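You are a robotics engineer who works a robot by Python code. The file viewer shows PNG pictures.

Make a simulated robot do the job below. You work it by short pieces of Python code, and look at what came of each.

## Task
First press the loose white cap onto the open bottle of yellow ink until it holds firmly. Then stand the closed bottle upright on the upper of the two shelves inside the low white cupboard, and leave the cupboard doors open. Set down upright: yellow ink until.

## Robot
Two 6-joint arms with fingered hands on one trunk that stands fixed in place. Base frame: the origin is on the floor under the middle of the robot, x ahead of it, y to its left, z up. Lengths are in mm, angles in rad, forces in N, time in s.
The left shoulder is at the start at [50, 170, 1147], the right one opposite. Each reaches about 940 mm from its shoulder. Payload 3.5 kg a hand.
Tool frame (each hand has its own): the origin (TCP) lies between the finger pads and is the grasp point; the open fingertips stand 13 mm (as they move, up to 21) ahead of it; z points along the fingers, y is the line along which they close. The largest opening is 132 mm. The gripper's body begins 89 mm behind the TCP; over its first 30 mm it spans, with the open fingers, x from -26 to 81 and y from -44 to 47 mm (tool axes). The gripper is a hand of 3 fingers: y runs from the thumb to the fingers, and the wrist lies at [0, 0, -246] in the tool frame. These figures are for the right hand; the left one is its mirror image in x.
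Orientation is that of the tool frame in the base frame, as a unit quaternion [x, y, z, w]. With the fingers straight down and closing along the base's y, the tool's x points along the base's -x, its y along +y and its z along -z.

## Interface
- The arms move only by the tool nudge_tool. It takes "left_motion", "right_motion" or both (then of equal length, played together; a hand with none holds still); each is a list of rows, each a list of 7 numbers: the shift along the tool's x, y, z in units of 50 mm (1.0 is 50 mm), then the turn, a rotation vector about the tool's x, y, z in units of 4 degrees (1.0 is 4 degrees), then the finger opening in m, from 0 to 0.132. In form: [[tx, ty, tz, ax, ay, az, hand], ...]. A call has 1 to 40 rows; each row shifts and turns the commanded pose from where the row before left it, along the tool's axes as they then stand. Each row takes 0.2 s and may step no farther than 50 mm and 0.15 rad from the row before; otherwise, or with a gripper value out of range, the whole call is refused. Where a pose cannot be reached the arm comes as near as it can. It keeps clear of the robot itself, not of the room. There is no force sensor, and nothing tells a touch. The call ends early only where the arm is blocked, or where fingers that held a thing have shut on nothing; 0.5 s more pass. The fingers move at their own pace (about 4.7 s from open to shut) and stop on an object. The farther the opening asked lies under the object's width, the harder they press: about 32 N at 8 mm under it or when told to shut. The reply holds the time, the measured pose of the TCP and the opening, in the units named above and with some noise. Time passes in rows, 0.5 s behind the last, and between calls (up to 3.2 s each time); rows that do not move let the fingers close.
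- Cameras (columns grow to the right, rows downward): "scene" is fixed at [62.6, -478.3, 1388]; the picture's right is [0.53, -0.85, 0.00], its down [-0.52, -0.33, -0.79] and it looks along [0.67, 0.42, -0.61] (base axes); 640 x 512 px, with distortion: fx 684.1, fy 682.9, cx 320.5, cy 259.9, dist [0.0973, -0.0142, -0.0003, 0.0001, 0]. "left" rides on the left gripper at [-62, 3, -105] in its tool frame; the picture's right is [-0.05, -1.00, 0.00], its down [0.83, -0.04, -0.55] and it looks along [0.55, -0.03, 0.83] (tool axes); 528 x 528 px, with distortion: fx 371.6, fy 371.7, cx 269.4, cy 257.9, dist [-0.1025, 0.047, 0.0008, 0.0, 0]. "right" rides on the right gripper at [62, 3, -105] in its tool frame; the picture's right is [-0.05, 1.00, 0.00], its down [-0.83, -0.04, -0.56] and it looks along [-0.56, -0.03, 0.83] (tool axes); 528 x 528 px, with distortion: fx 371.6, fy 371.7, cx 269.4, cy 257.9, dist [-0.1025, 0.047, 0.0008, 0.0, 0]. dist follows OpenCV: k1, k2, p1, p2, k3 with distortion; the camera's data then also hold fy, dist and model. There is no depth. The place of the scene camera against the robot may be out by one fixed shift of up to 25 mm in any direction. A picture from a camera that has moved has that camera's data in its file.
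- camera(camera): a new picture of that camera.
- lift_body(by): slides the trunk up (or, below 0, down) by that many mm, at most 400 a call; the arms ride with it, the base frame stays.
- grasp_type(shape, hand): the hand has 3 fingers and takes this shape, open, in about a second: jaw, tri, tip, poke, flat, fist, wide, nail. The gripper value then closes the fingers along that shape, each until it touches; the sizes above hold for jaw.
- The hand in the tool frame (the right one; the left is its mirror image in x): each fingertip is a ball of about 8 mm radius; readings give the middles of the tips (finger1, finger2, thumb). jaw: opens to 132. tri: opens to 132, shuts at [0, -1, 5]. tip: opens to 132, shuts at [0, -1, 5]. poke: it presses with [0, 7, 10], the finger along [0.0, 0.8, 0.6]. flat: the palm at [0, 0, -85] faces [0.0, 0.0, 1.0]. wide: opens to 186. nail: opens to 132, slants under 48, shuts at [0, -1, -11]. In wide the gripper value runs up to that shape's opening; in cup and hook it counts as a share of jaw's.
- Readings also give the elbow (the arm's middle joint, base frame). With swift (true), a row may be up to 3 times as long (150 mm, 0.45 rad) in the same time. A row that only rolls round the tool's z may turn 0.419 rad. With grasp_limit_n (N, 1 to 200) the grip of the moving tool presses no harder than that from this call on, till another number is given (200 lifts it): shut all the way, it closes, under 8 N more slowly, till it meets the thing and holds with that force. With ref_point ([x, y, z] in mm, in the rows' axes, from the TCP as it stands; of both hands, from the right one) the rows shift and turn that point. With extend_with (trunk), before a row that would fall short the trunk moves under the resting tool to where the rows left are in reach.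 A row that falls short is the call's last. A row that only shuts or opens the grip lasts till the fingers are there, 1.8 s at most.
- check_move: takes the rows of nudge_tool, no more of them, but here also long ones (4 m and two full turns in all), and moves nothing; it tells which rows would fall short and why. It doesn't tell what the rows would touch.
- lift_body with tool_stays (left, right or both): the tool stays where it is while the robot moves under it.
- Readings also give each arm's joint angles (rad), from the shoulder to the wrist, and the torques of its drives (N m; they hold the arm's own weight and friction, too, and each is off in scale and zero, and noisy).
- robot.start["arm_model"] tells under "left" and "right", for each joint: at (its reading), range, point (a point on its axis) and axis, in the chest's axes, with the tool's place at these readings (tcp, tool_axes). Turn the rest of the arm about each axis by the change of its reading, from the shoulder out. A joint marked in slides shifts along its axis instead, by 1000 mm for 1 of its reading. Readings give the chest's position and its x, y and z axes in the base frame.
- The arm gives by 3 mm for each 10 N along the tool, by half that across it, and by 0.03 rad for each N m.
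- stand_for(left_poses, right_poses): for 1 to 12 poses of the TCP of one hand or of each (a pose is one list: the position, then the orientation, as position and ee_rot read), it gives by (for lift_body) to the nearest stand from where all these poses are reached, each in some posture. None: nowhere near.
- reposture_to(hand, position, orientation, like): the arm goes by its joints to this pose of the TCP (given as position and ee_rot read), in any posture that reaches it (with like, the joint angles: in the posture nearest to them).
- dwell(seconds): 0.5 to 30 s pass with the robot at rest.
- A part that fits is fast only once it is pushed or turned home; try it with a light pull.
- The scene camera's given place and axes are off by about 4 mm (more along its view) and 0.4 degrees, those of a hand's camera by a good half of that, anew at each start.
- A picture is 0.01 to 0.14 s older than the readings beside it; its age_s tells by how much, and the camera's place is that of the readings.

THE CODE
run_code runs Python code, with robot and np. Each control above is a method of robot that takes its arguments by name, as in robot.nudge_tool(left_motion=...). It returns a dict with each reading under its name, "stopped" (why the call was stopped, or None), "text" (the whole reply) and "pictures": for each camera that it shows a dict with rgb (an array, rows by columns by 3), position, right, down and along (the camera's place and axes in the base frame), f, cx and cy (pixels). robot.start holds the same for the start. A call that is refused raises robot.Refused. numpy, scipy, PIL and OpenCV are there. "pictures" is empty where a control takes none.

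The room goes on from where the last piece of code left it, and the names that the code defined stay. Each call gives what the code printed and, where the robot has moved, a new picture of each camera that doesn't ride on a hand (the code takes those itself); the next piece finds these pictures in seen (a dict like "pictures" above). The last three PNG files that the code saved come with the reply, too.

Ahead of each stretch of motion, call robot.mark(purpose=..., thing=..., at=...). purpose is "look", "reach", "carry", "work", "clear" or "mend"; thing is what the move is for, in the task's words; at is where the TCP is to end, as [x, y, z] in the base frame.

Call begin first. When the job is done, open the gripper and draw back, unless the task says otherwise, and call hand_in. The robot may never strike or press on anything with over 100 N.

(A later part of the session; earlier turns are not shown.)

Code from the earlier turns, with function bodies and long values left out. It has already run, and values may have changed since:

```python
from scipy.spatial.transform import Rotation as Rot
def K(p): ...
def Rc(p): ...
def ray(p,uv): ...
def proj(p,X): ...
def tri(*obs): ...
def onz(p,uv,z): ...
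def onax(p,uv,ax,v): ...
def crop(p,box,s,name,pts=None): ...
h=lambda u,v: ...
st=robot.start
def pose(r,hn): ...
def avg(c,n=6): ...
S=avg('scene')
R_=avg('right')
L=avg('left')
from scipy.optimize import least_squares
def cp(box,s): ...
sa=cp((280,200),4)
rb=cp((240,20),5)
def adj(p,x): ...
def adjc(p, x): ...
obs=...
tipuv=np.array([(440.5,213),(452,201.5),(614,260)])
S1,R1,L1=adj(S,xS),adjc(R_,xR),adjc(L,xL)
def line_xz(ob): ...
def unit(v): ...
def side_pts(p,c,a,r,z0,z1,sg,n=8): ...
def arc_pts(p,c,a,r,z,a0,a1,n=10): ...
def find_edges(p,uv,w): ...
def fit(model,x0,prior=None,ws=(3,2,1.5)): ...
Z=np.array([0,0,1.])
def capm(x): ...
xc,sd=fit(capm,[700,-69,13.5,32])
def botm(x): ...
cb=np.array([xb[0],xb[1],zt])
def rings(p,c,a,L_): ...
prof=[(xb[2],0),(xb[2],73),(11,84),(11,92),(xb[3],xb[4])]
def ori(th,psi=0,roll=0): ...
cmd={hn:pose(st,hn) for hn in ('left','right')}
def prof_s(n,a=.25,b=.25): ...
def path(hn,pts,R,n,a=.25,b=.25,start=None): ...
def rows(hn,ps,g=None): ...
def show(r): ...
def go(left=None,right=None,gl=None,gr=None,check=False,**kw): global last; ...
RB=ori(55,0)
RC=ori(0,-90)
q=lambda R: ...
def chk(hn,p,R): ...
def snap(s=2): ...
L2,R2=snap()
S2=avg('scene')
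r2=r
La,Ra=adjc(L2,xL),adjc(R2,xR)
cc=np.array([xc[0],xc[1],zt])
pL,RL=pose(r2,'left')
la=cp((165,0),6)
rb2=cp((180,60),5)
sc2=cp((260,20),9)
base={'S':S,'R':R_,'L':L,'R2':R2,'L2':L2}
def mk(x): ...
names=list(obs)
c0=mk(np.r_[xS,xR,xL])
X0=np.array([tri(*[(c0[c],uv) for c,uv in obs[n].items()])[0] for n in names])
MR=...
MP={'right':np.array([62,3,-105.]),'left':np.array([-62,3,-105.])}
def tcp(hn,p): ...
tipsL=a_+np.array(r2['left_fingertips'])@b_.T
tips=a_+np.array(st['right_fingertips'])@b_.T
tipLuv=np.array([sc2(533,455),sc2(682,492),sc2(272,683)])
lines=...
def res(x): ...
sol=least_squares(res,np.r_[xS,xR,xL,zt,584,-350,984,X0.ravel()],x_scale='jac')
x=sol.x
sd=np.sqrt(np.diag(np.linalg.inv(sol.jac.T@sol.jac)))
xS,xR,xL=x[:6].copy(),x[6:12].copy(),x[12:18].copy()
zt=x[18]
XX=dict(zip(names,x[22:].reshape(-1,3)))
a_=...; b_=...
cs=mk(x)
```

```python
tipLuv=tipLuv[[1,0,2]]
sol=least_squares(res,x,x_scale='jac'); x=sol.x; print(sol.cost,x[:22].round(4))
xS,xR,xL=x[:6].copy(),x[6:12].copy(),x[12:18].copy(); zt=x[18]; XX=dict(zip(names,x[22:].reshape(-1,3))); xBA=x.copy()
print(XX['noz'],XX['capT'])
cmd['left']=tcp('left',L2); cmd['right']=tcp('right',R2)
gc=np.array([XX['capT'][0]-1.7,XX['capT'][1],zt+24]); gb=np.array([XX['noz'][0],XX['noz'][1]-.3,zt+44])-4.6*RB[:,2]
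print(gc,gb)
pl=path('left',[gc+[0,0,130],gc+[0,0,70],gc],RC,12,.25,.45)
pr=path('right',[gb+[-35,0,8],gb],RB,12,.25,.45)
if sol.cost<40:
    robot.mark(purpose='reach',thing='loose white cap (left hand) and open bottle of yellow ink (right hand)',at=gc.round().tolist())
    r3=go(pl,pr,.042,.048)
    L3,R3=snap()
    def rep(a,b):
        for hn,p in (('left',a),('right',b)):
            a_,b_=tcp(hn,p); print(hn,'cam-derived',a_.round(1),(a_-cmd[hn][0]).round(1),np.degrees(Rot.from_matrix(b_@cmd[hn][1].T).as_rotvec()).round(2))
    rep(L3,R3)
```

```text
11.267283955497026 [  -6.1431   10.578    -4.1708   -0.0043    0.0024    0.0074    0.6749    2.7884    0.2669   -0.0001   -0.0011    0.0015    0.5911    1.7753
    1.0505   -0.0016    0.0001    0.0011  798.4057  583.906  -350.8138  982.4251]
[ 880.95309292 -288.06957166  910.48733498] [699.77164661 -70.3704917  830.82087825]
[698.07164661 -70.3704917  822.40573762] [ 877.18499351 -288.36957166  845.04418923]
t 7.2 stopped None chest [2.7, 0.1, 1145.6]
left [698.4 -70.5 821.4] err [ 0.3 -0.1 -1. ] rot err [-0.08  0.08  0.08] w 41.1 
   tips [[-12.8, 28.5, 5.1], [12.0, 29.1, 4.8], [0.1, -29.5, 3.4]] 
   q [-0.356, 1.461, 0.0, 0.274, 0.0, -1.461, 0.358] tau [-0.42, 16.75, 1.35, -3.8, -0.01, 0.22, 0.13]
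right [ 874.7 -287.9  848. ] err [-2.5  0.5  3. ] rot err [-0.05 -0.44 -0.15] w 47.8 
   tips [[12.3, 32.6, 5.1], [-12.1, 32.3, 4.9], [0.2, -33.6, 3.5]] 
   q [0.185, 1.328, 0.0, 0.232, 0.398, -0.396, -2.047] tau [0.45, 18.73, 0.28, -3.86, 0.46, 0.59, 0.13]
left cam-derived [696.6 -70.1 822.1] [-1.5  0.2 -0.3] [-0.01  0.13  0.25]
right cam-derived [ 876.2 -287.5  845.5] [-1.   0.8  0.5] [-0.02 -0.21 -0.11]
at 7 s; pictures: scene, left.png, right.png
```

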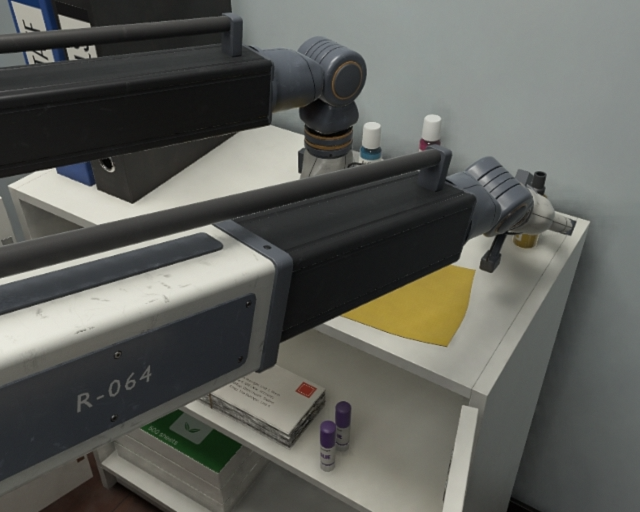

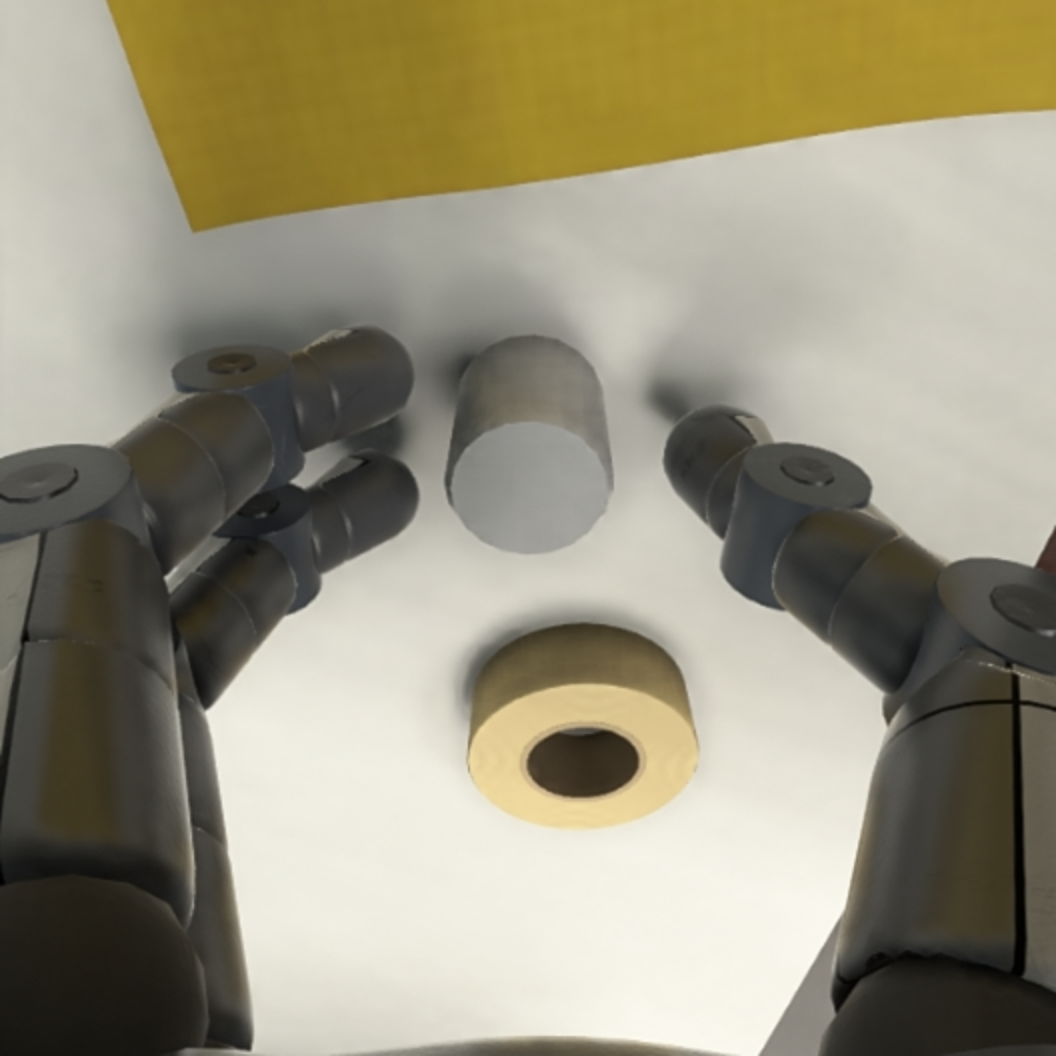

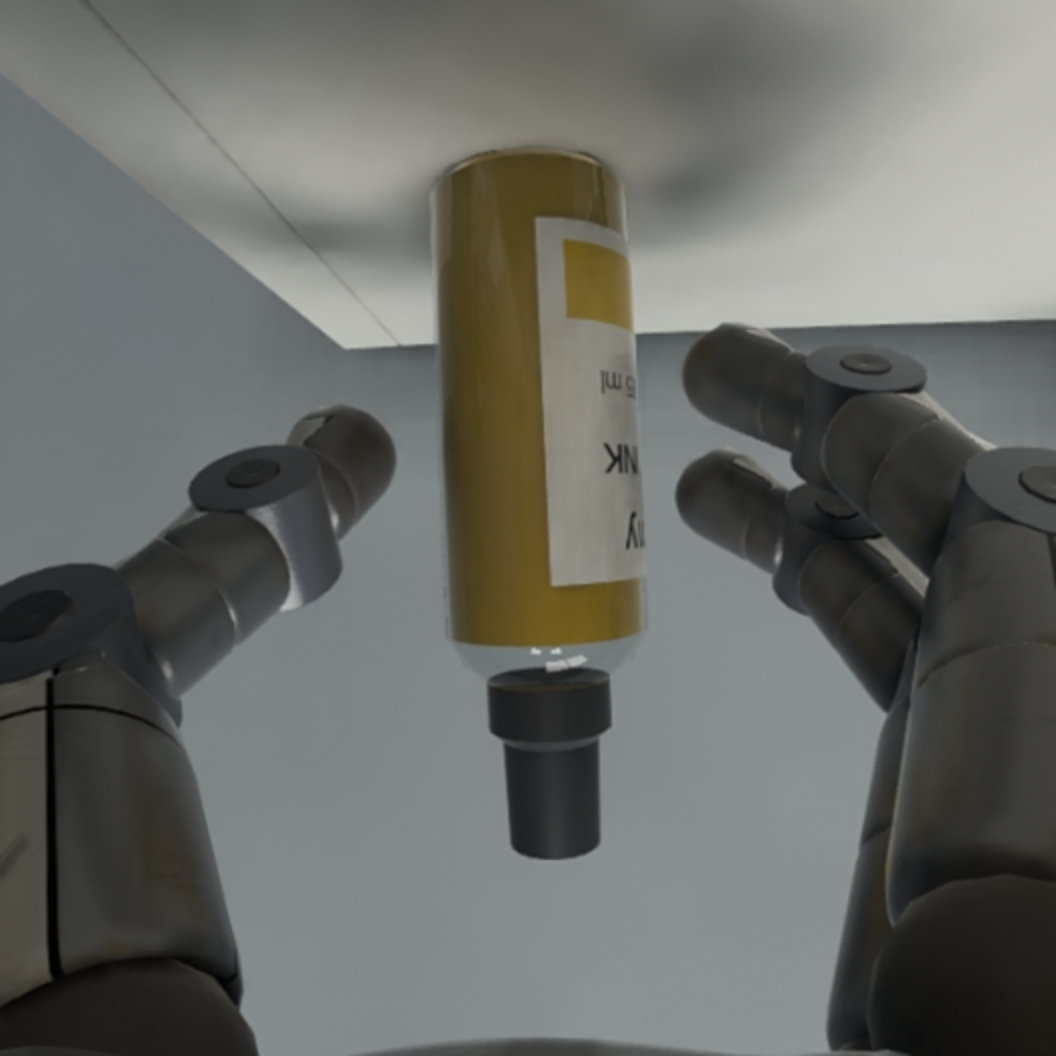

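```python
CL=lambda p:adjc(p,xL); CR=lambda p:adjc(p,xR); S1=adj(S,xS)
l2,l3,q1,q2,q3=CL(L2),CL(L3),CR(R_),CR(R2),CR(R3)
def cap_curves_L(p,c,a,d):
    r,rt,H=d
    return [(p,side_pts(p,c,a,r,2,H-4,s,10)) for s in (1,-1)]+[(p,arc_pts(p,c,a,r,0,-75,75,14)),(p,arc_pts(p,c,a,rt,H,-70,70,14)),(p,arc_pts(p,c,a,rt,H,150,210,6))]
def capm(x):
    c=x[:3]; return cap_curves_L(l3,c,Z,x[3:6])+[(l2,arc_pts(l2,c,Z,x[4],x[5],0,330,12))]
xc,sd=fit(capm,[699.8,-70.4,zt,13.3,12.3,32.4],prior=lambda x:[(x[2]-zt)/.5],ws=(4,2,1.2)); print('cap',xc.round(2),sd.round(2))
def cone_pts(p,c,a,r0,r1,z0,z1,s,n):
    return np.array([side_pts(p,c,a,r,z,z,s,1)[0] for r,z in zip(np.linspace(r0,r1,n),np.linspace(z0,z1,n))])
def bot_curves_R(p,c,a,d,noz=True,top=True):
    ri,rc,rn0,rn1,H,zc=d
    o=[(p,side_pts(p,c,a,ri,69,74,s,4)) for s in (1,-1)]+[(p,side_pts(p,c,a,rc,85,90.5,s,5)) for s in (1,-1)]
    if noz: o+=[(p,cone_pts(p,c,a,rn0,rn1,97,110,s,8)) for s in (1,-1)]
    if top: o+=[(p,arc_pts(p,c,a,rn1,H,-60,60,8))]
    return o
def botm(x):
    c=np.array([x[0],x[1],zt]); d=x[2:]
    return bot_curves_R(q3,c,Z,d)+bot_curves_R(q2,c,Z,d)+[(q3,arc_pts(q3,c,Z,d[1],d[5],110,250,10)),(q2,arc_pts(q2,c,Z,d[1],d[5],-60,60,8))]+[(q1,arc_pts(q1,c,Z,d[3],d[4],120,240,6))]
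xb,sd=fit(botm,[881,-288,16,10.3,8,7.6,112,84]); print('bottle',xb.round(2),sd.round(2))
cb=np.array([xb[0],xb[1],zt]); cc=xc[:3]; DB=xb[2:].copy(); DC=xc[3:].copy()
prof=[(17,0),(17,76),(DB[1],DB[5]),(DB[1],92),(DB[3],DB[4])]
for hn,p,c,z in (('left',L3,cc,19),('right',R3,cb,44)):
    a_,b_=tcp(hn,p); print(hn,'in tool',(b_.T@(c+[0,0,z]-a_)).round(1))
def tipw(hn,p,r): a_,b_=tcp(hn,p); return a_+np.array(r[hn+'_fingertips'])@b_.T
crop(l3,(150,140,400,300),5,'a.png',np.vstack([rings(l3,cc,Z,[(DC[0],0),(DC[1],DC[2])]),proj(l3,tipw('left',L3,r3))]))
crop(q3,(130,60,400,440),3,'b.png',np.vstack([rings(q3,cb,Z,prof),proj(q3,tipw('right',R3,r3))]))
```

```text
rms px 0.43 n 28
cap [699.49 -70.31 798.94  13.08  12.01  31.8 ] [0.07 0.21 0.53 0.1  0.09 0.43]
rms px 0.6 n 101
bottle [ 881.18 -287.66   15.97   10.39    8.15    7.69  112.06   84.1 ] [0.21 0.03 0.06 0.06 0.08 0.08 0.07 0.06]
left in tool [-0.2  2.9  4.2]
right in tool [-0.3 -0.1  5.9]
at 7 s; pictures: a.png, b.png
```

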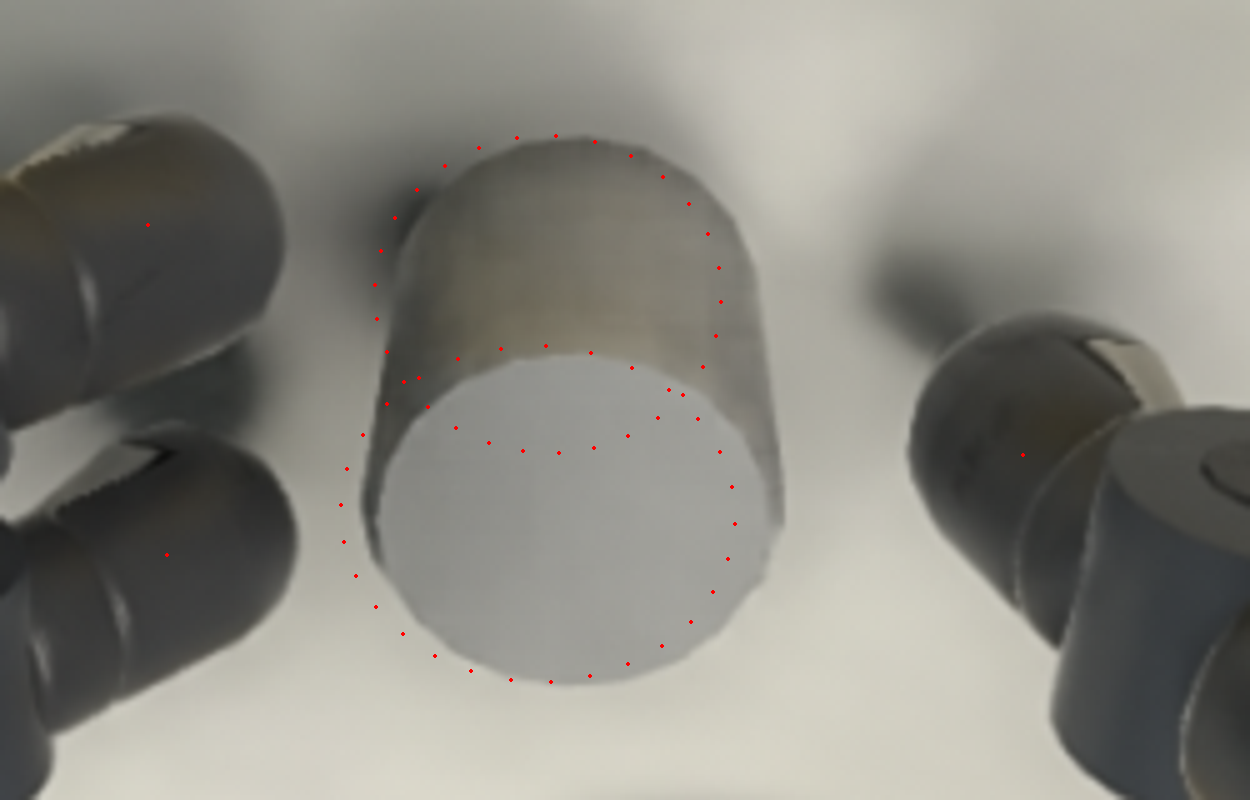

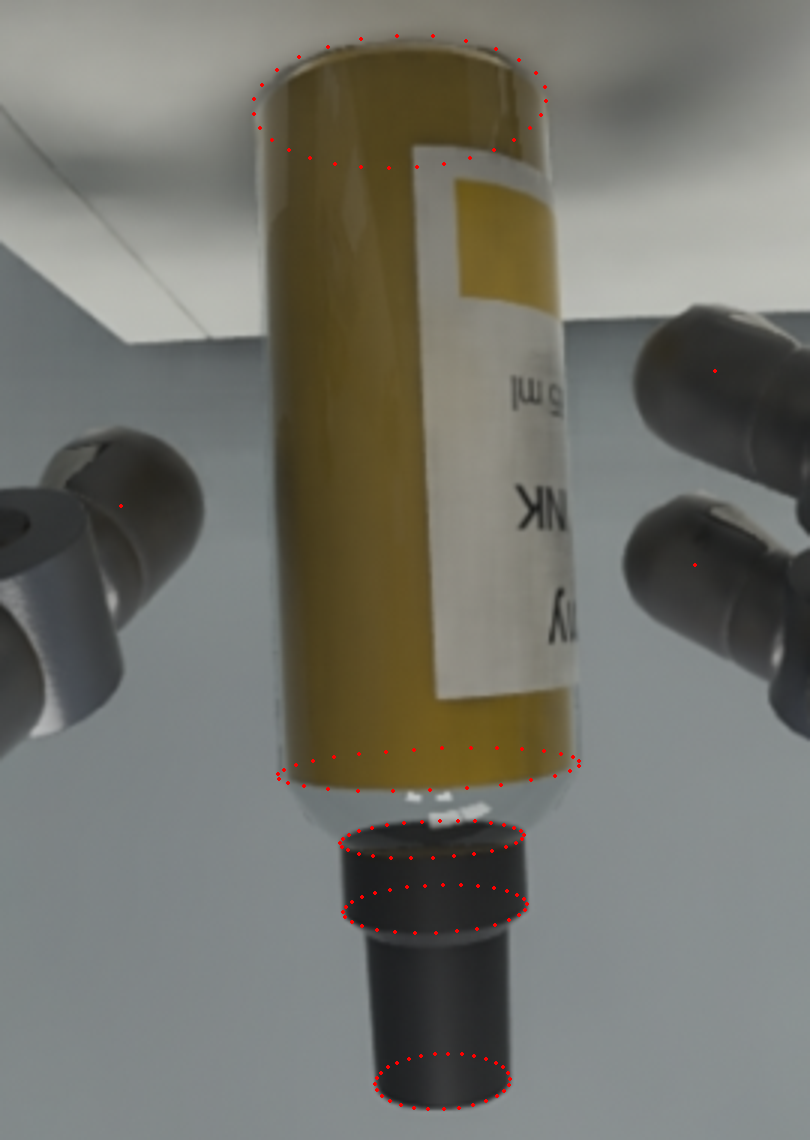

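```python
la3=cp((150,140),5); rb3=cp((130,60),3)
base.update(L3=L3,R3=R3)
obs['cBL']['L3']=h(192,233); obs['BR']['R3']=rb3(127,345); obs['BRi']['R3']=rb3(212,340)
xc3,sd=fit(lambda x:cap_curves_L(l3,np.array([x[0],x[1],zt]),Z,x[2:5]),[697.5,-70.3,13.1,12.1,32],ws=(3,2,1.2)); print(xc3.round(2),sd.round(2))
obs['capT']['L3']=tuple(proj(l3,[xc3[0],xc3[1],zt+xc3[4]])[0])
obs['noz']['R3']=tuple(proj(q3,cb+[0,0,DB[4]])[0])
sol=least_squares(res,xBA,x_scale='jac'); x=sol.x; print(sol.cost,x[:22].round(4)); cs=mk(x); XX=dict(zip(names,x[22:].reshape(-1,3)))
for n in ('cBL','BR','BRi','capT','noz','cFL'): print(n,XX[n].round(1),{c:(proj(cs[c],XX[n])[0]-uv).round(1).tolist() for c,uv in obs[n].items()})
xS,xR,xL=x[:6].copy(),x[6:12].copy(),x[12:18].copy(); zt=x[18]; xBA=x.copy(); S1=adj(S,xS)
l2,l3,q1,q2,q3=CL(L2),CL(L3),CR(R_),CR(R2),CR(R3)
xc,sd=fit(capm,[*XX['capT'][:2],zt,13.1,12.1,32],prior=lambda x:[(x[2]-zt)/.3],ws=(3,2,1.2)); print('cap',xc.round(2),sd.round(2))
xb,sd=fit(botm,xb); print('bottle',xb.round(2),sd.round(2))
cb=np.array([xb[0],xb[1],zt]); cc=xc[:3]; DB=xb[2:].copy(); DC=xc[3:].copy()
for hn,p,c,z in (('left',L3,cc,19),('right',R3,cb,44)):
    a_,b_=tcp(hn,p); print(hn,'in tool',(b_.T@(c+[0,0,z]-a_)).round(1))
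crop(l3,(150,140,400,300),5,'a.png',np.vstack([rings(l3,cc,Z,[(DC[0],0),(DC[1],DC[2])]),proj(l3,tipw('left',L3,r3))]))
```

```text
rms px 0.34 n 51
[697.29 -69.91  13.35  11.95  32.17] [0.03 0.11 0.06 0.04 0.19]
22.680801754666742 [  -7.1147   10.0323   -4.2076   -0.0045    0.0015    0.0073   -0.1828    2.8289    0.2589   -0.0008   -0.0002    0.0019   -3.0288    0.4384
    0.868    -0.004     0.0072    0.0058  798.0034  584.2098 -351.4312  983.9173]
cBL [ 758.3 -100.2  799.4] {'S': [-0.2, 0.0], 'L2': [0.1, 0.3], 'L3': [-0.1, -0.2]}
BR [ 983.9 -351.4  798. ] {'S': [0.1, 0.1], 'R': [-0.4, 0.1], 'R2': [0.6, -0.1], 'R3': [-0.4, 0.3]}
BRi [ 983.9 -333.2  798. ] {'S': [0.0, -0.1], 'R': [0.3, -0.3], 'R2': [0.3, -0.2], 'R3': [-0.4, 0.3]}
capT [700.2 -70.8 830.3] {'S': [0.5, 0.3], 'L2': [0.5, 0.1], 'L3': [-0.1, 0.1]}
noz [ 881.4 -288.5  910.7] {'S': [-0.2, 0.2], 'R': [-0.2, 0.2], 'R2': [0.5, -0.0], 'R3': [-0.3, 0.0]}
cFL [ 603.2 -128.1  799.7] {'S': [0.2, 0.0], 'R': [-0.0, -0.2], 'L': [-0.2, -0.2], 'L2': [0.1, 0.0]}
rms px 0.44 n 64
cap [700.1  -70.75 798.08  13.32  11.95  32.07] [0.04 0.14 0.27 0.06 0.04 0.21]
rms px 0.55 n 105
bottle [ 881.33 -288.43   15.99   10.42    8.1     7.74  112.61   84.64] [0.2  0.03 0.06 0.05 0.08 0.08 0.07 0.06]
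left in tool [-0.6  3.5  5. ]
right in tool [-0.  -0.9  6.2]
at 7 s; pictures: a.png
```

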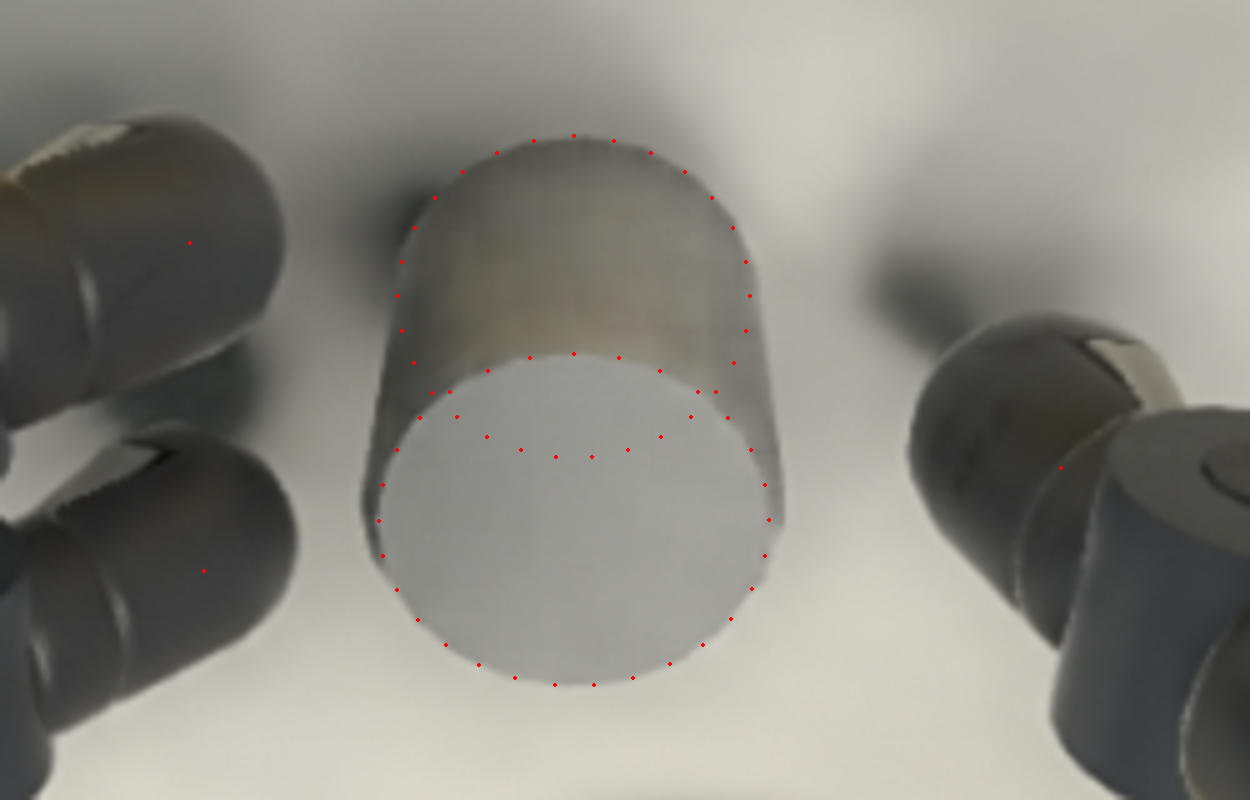

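```python
robot.mark(purpose='reach',thing='loose white cap (left hand) and open bottle of yellow ink (right hand)',at=gc.round().tolist())
r4=go([cmd['left']],[cmd['right']],.013,.023)
L4,R4=snap(); rep(L4,R4)
```

```text
t 8.4 stopped None chest [2.7, 0.1, 1145.6]
left [698.4 -70.6 821.5] err [ 0.3 -0.2 -0.9] rot err [-0.08  0.08  0.08] w 20.5 
   tips [[-12.0, 16.9, 5.5], [11.6, 16.9, 5.2], [0.2, -16.7, 3.1]] 
   q [-0.356, 1.461, 0.0, 0.274, 0.0, -1.461, 0.358] tau [0.21, 17.11, 1.36, -4.27, 0.02, 0.14, 0.1]
right [ 875.  -287.4  848.3] err [-2.2  1.   3.3] rot err [-0.05 -0.44 -0.15] w 30.1 
   tips [[11.7, 22.5, 5.2], [-12.2, 22.7, 5.4], [-0.1, -20.8, 3.2]] 
   q [0.185, 1.328, 0.0, 0.232, 0.396, -0.398, -2.044] tau [0.69, 18.27, 0.17, -4.25, 0.43, 0.64, 0.12]
left cam-derived [696.5 -70.2 822.1] [-1.6  0.1 -0.3] [-0.01  0.14  0.25]
right cam-derived [ 877.2 -286.9  846. ] [0.  1.4 1. ] [ 0.05 -0.31 -0.07]
at 8 s; pictures: scene, left.png, right.png
```

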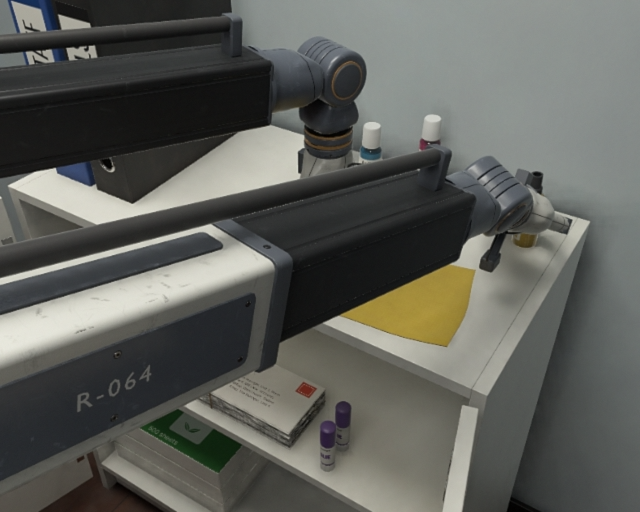

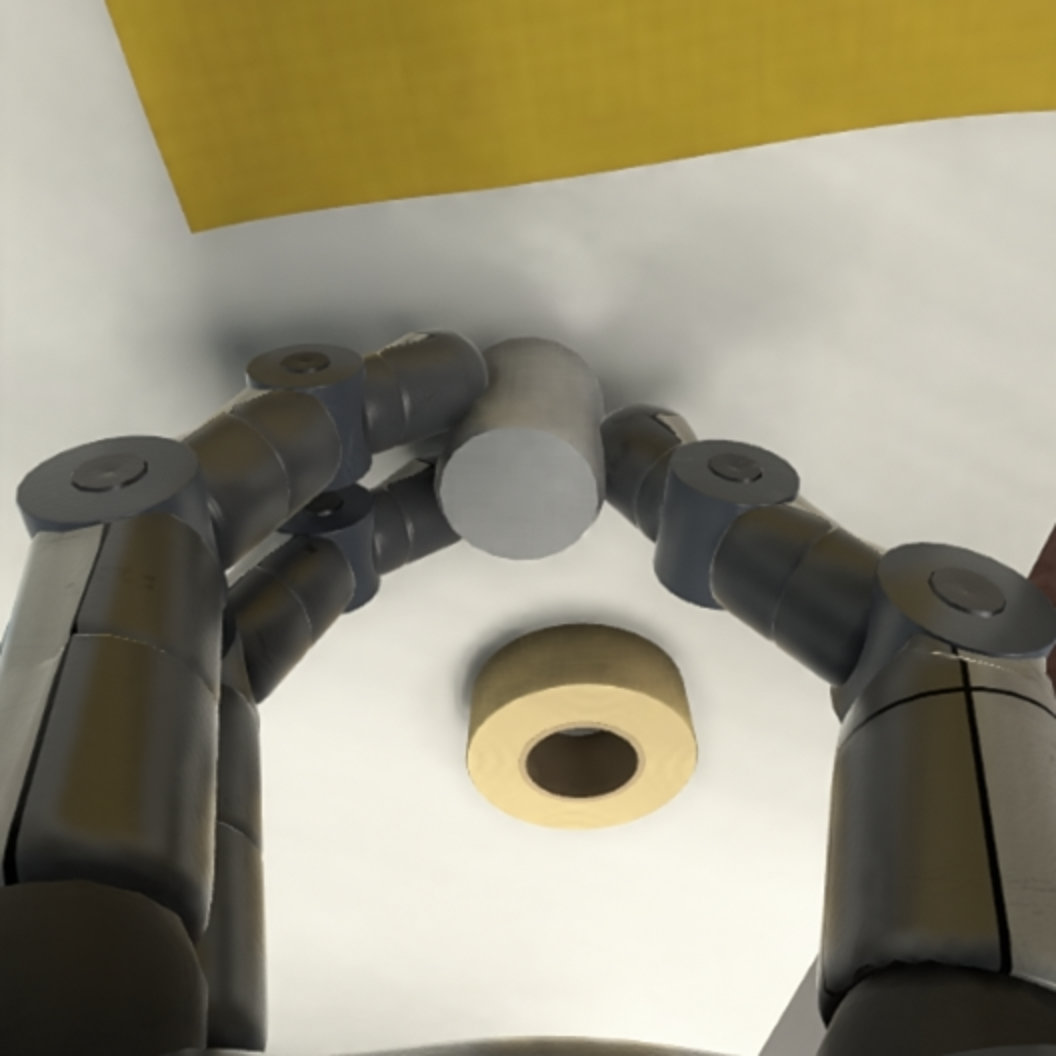

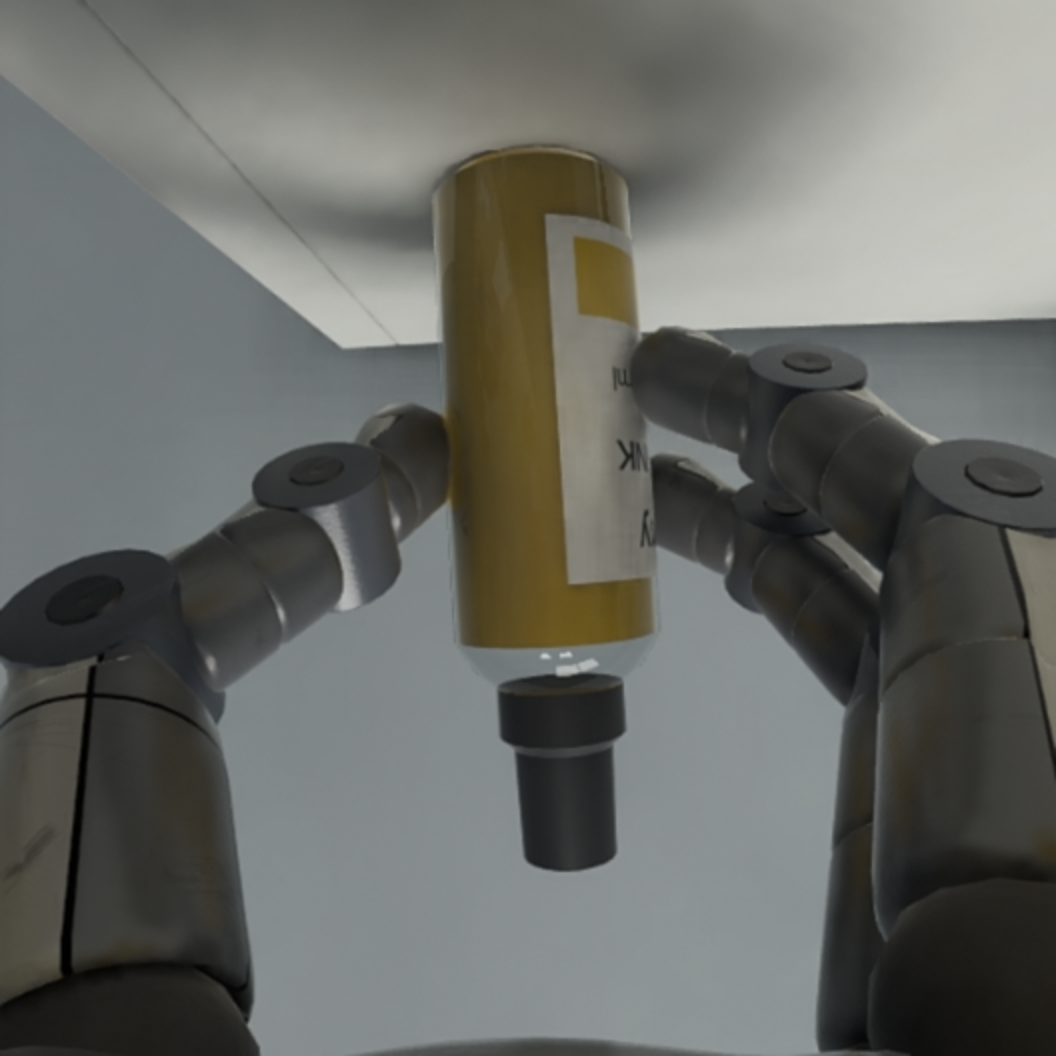

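```python
def axis(t): return unit([t[0],t[1],1.])
def capL_held(p,c,a):
    r,rt,H=DC
    return [(p,side_pts(p,c,a,r,1,26,-1,10)),(p,side_pts(p,c,a,r,1,26,1,10)),(p,arc_pts(p,c,a,r,0,-30,30,8)),(p,arc_pts(p,c,a,rt,H,-80,80,16)),(p,arc_pts(p,c,a,rt,H,150,210,6))]
l4=CL(L4); q4=CR(R4)
print(proj(l4,side_pts(l4,cc,Z,13,5,6,1,1)))
def capL_held(p,c,a):
    r,rt,H=DC
    return [(p,side_pts(p,c,a,r,0,26,-1,14)),(p,side_pts(p,c,a,r,20,27,1,4)),(p,arc_pts(p,c,a,r,0,-75,30,14)),(p,arc_pts(p,c,a,rt,H,-80,80,16)),(p,arc_pts(p,c,a,rt,H,150,210,6))]
y,sd=fit(lambda x:capL_held(l4,x[:3],axis(x[3:])),[cc[0]-.5,cc[1]+.5,cc[2],.07,0],ws=(4,2.5,1.5)); print('cap',(y[:3]-cc).round(2),np.degrees(y[3:]).round(2),sd.round(3)); yc4=y
def botR_held(p,c,a,noz=True,top=True):
    return bot_curves_R(p,c,a,DB,noz,top)+[(p,arc_pts(p,c,a,DB[1],DB[5],110,250,10)),(p,arc_pts(p,c,a,DB[0],ZI,-65,65,14)),(p,arc_pts(p,c,a,DB[0],ZB,-55,55,14)),(p,side_pts(p,c,a,DB[0],56,68,-1,5))]
# calibrate ink top / bottom heights on the upright view
y,sd=fit(lambda x:[(q3,arc_pts(q3,cb,Z,DB[0],x[0],-65,65,14)),(q3,arc_pts(q3,cb,Z,DB[0],x[1],-55,55,14))],[76.5,2.0],ws=(2,1.2,1)); ZI,ZB=y; print(y)
for nm,p in (('before',q3),('after',q4)):
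    y,sd=fit(lambda x:botR_held(p,x[:3],axis(x[3:])),[*cb,0,0] if nm=='before' else [cb[0],cb[1]+1,cb[2],-.03,.02],ws=(5,3,1.5,1)); print(nm,(y[:3]-cb).round(2),np.degrees(y[3:]).round(2),sd.round(3))
yb4=y
prof=[(17,0),(17,76),(DB[1],DB[5]),(DB[1],92.5),(DB[3],DB[4])]
crop(l4,(150,140,400,300),5,'a.png',rings(l4,yc4[:3],axis(yc4[3:]),[(DC[0],0),(DC[1],DC[2])]))
crop(q4,(130,60,400,450),3,'b.png',rings(q4,yb4[:3],axis(yb4[3:]),prof))
```

```text
[[229.07412957 199.5900753 ]]
rms px 0.45 n 48
cap [-0.55 -0.13  1.38] [3.81 0.48] [0.084 0.124 0.234 0.003 0.003]
rms px 0.2 n 25
[76.59853078  1.46726781]
rms px 0.15 n 78
before [ 0.02  0.14 -0.01] [-0.01 -0.03] [0.111 0.103 0.027 0.002 0.001]
rms px 0.36 n 82
after [-1.13  1.05  0.54] [-1.38  1.05] [0.116 0.115 0.028 0.002 0.001]
at 8 s; pictures: a.png, b.png
```

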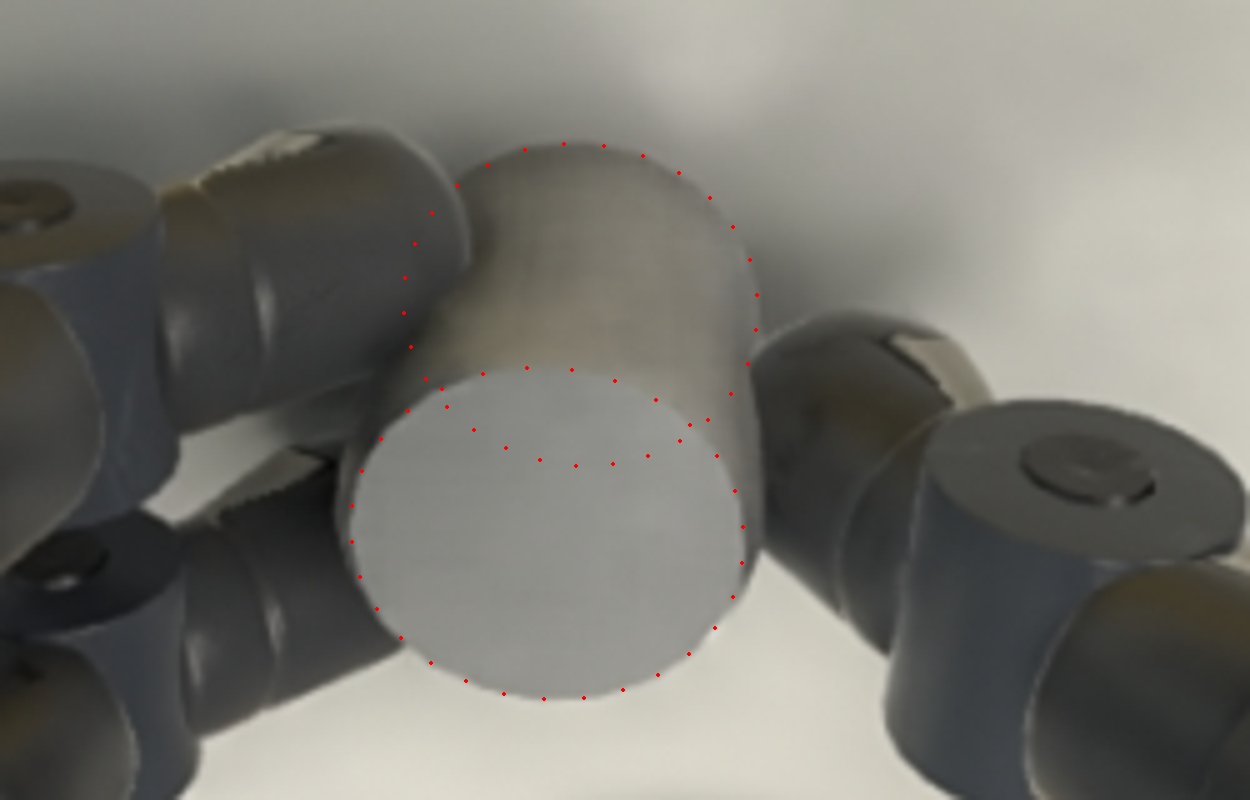

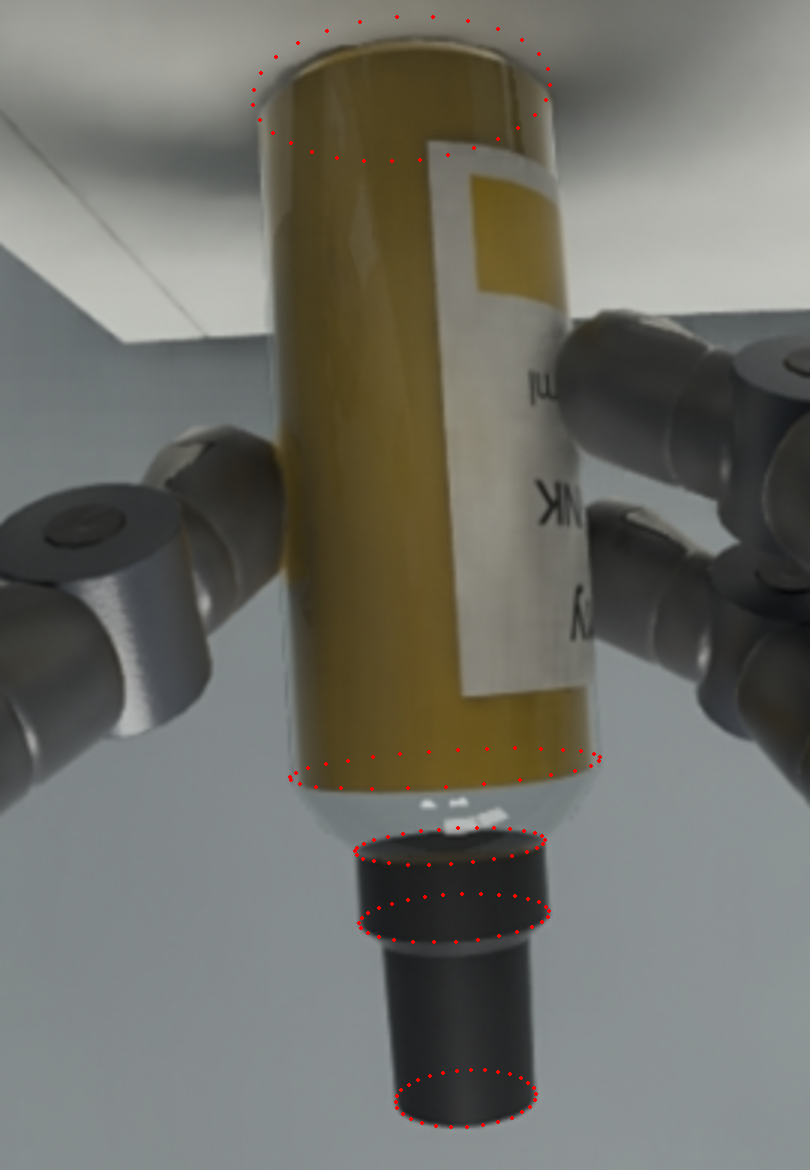

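```python
crop(q3,(200,60,340,130),9,'a.png',np.vstack([proj(q3,arc_pts(q3,cb,Z,r,z,-90,90,20)) for r,z in [(16,0),(16,3)]]))
crop(q4,(200,60,340,130),9,'b.png',np.vstack([proj(q4,arc_pts(q4,yb4[:3],axis(yb4[3:]),r,z,-90,90,20)) for r,z in [(16,0),(16,3)]]))
crop(q4,(210,300,350,445),8,'c.png')
```

```text
at 8 s; pictures: a.png, b.png, c.png
```

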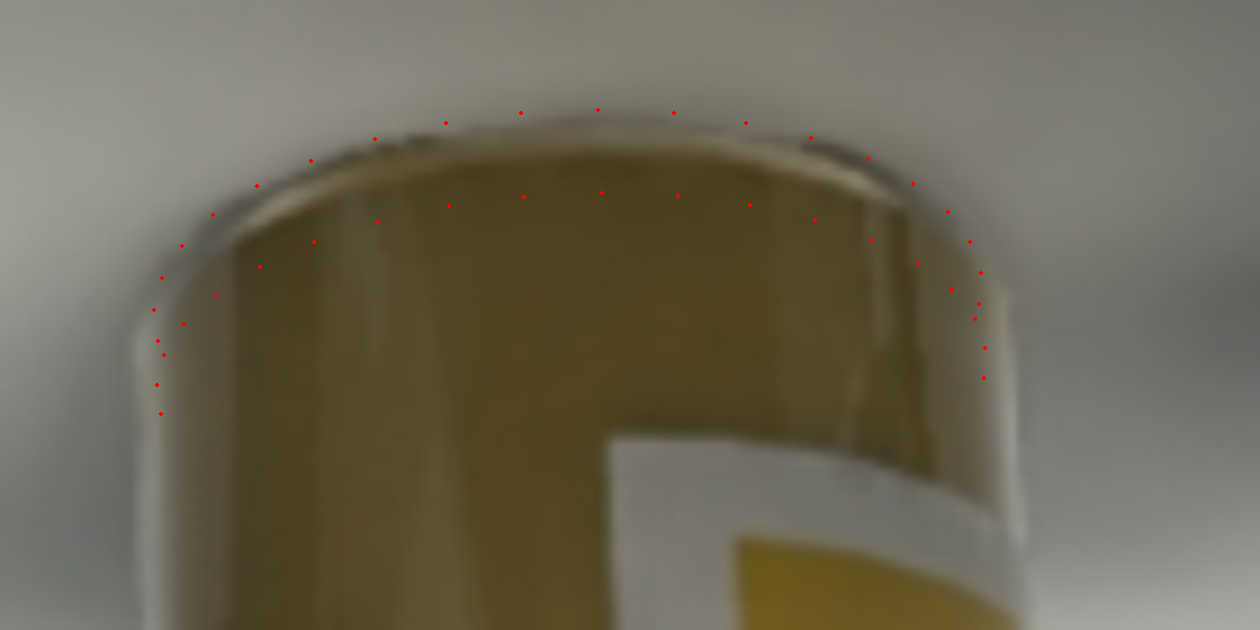

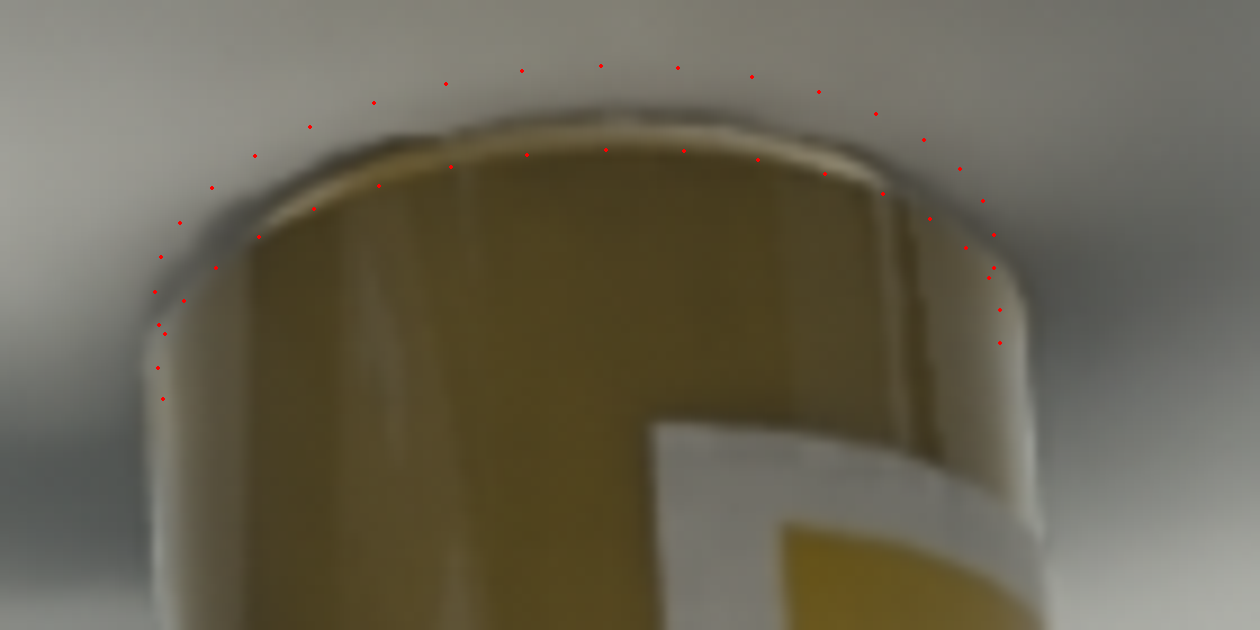

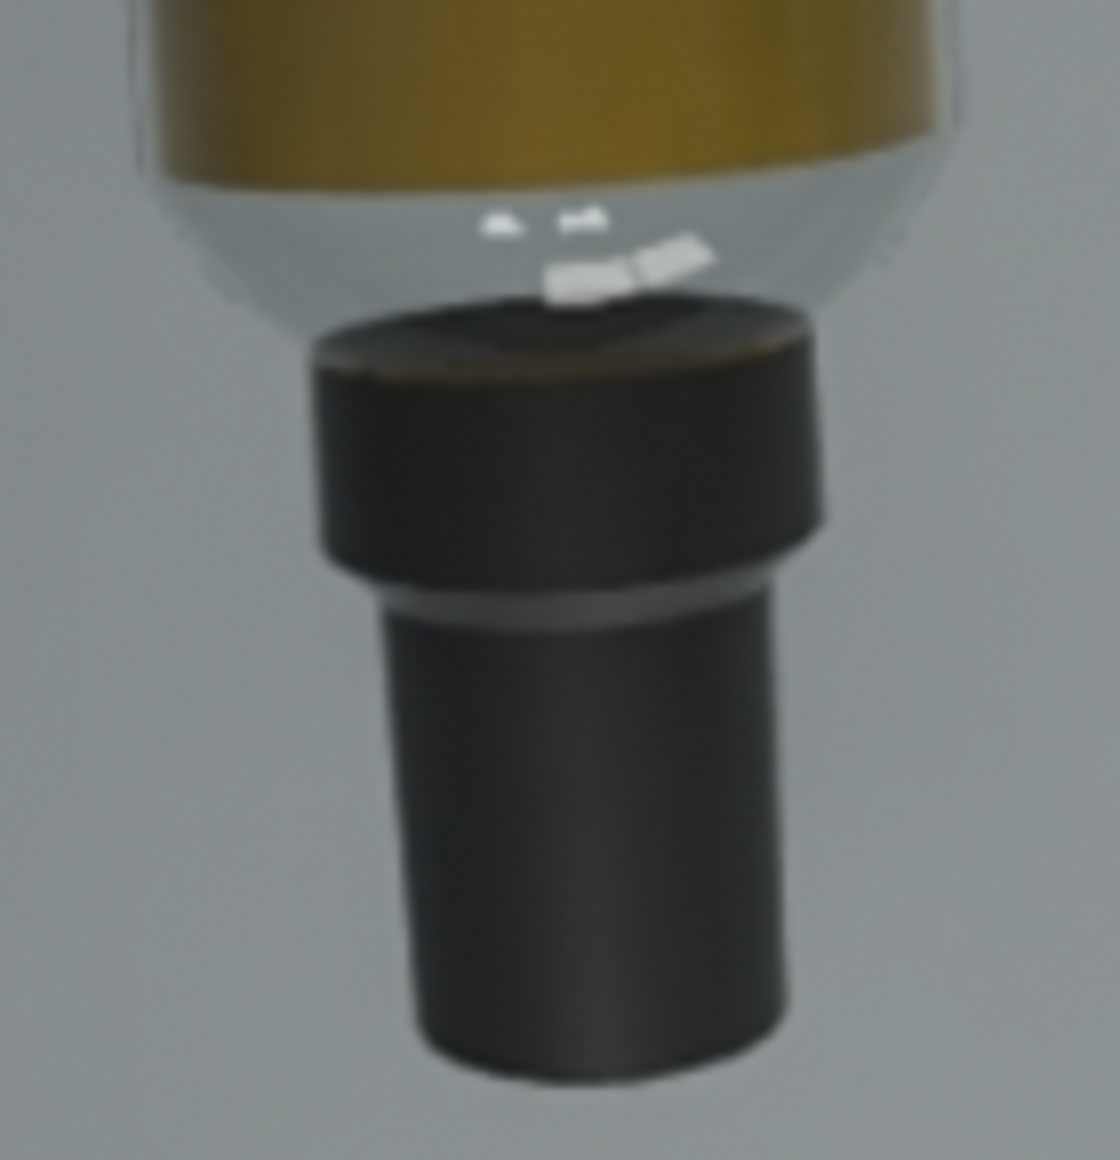

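```python
CT={}
for hn,p in (('left',l3),('right',q3)):
    a_,b_=cmd[hn]; CT[hn]=(b_.T@(p['position']-a_),b_.T@Rc(p))
def camc(hn,p,ps=None):
    a_,b_=ps or cmd[hn]; o={k:v for k,v in p.items()}; o['position']=a_+b_@CT[hn][0]; o['right'],o['down'],o['along']=(b_@CT[hn][1]).T; return o
q4=camc('right',R4); l4=camc('left',L4)
yb4,sd=fit(lambda x:botR_held(q4,x[:3],axis(x[3:])),[cb[0]-.3,cb[1]+.5,cb[2]+.1,-.035,.02],ws=(1.8,1.5,1)); print((yb4[:3]-cb).round(2),np.degrees(yb4[3:]).round(2))
yc4,sd=fit(lambda x:capL_held(l4,x[:3],axis(x[3:])),yc4,ws=(1.5,1.2)); print((yc4[:3]-cc).round(2),np.degrees(yc4[3:]).round(2))
crop(q4,(130,60,400,450),3,'b.png',rings(q4,yb4[:3],axis(yb4[3:]),[(16,ZB)]+prof[1:]))
def inhand(hn,y): a_,b_=cmd[hn]; return b_.T@(y[:3]-a_),b_.T@axis(y[3:])
IH={'left':inhand('left',yc4),'right':inhand('right',yb4)}
def align(a,b):
    v=np.cross(a,b); s=np.linalg.norm(v); return Rot.from_rotvec(v/s*np.arctan2(s,a@b) if s>1e-9 else np.zeros(3)).as_matrix()
def place(hn,c,R,ax=Z):
    Rn=align(R@IH[hn][1],ax)@R; return np.array(c,float)-Rn@IH[hn][0],Rn
M=np.array([660,-82,zt])
tb,Rb=place('right',M,RB); tc,Rcp=place('left',[680,-62,zt+112+45],RC)
print(tb,tc)
```

```text
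rms px 0.19 n 83
[0.1  0.62 0.43] [-2.16  0.98]
rms px 0.31 n 45
[-0.42 -0.04  1.43] [3.75 0.47]
[657.50866345 -83.36302054 844.72708021] [676.89502602 -61.76085198 977.74406178]
at 8 s; pictures: b.png
```

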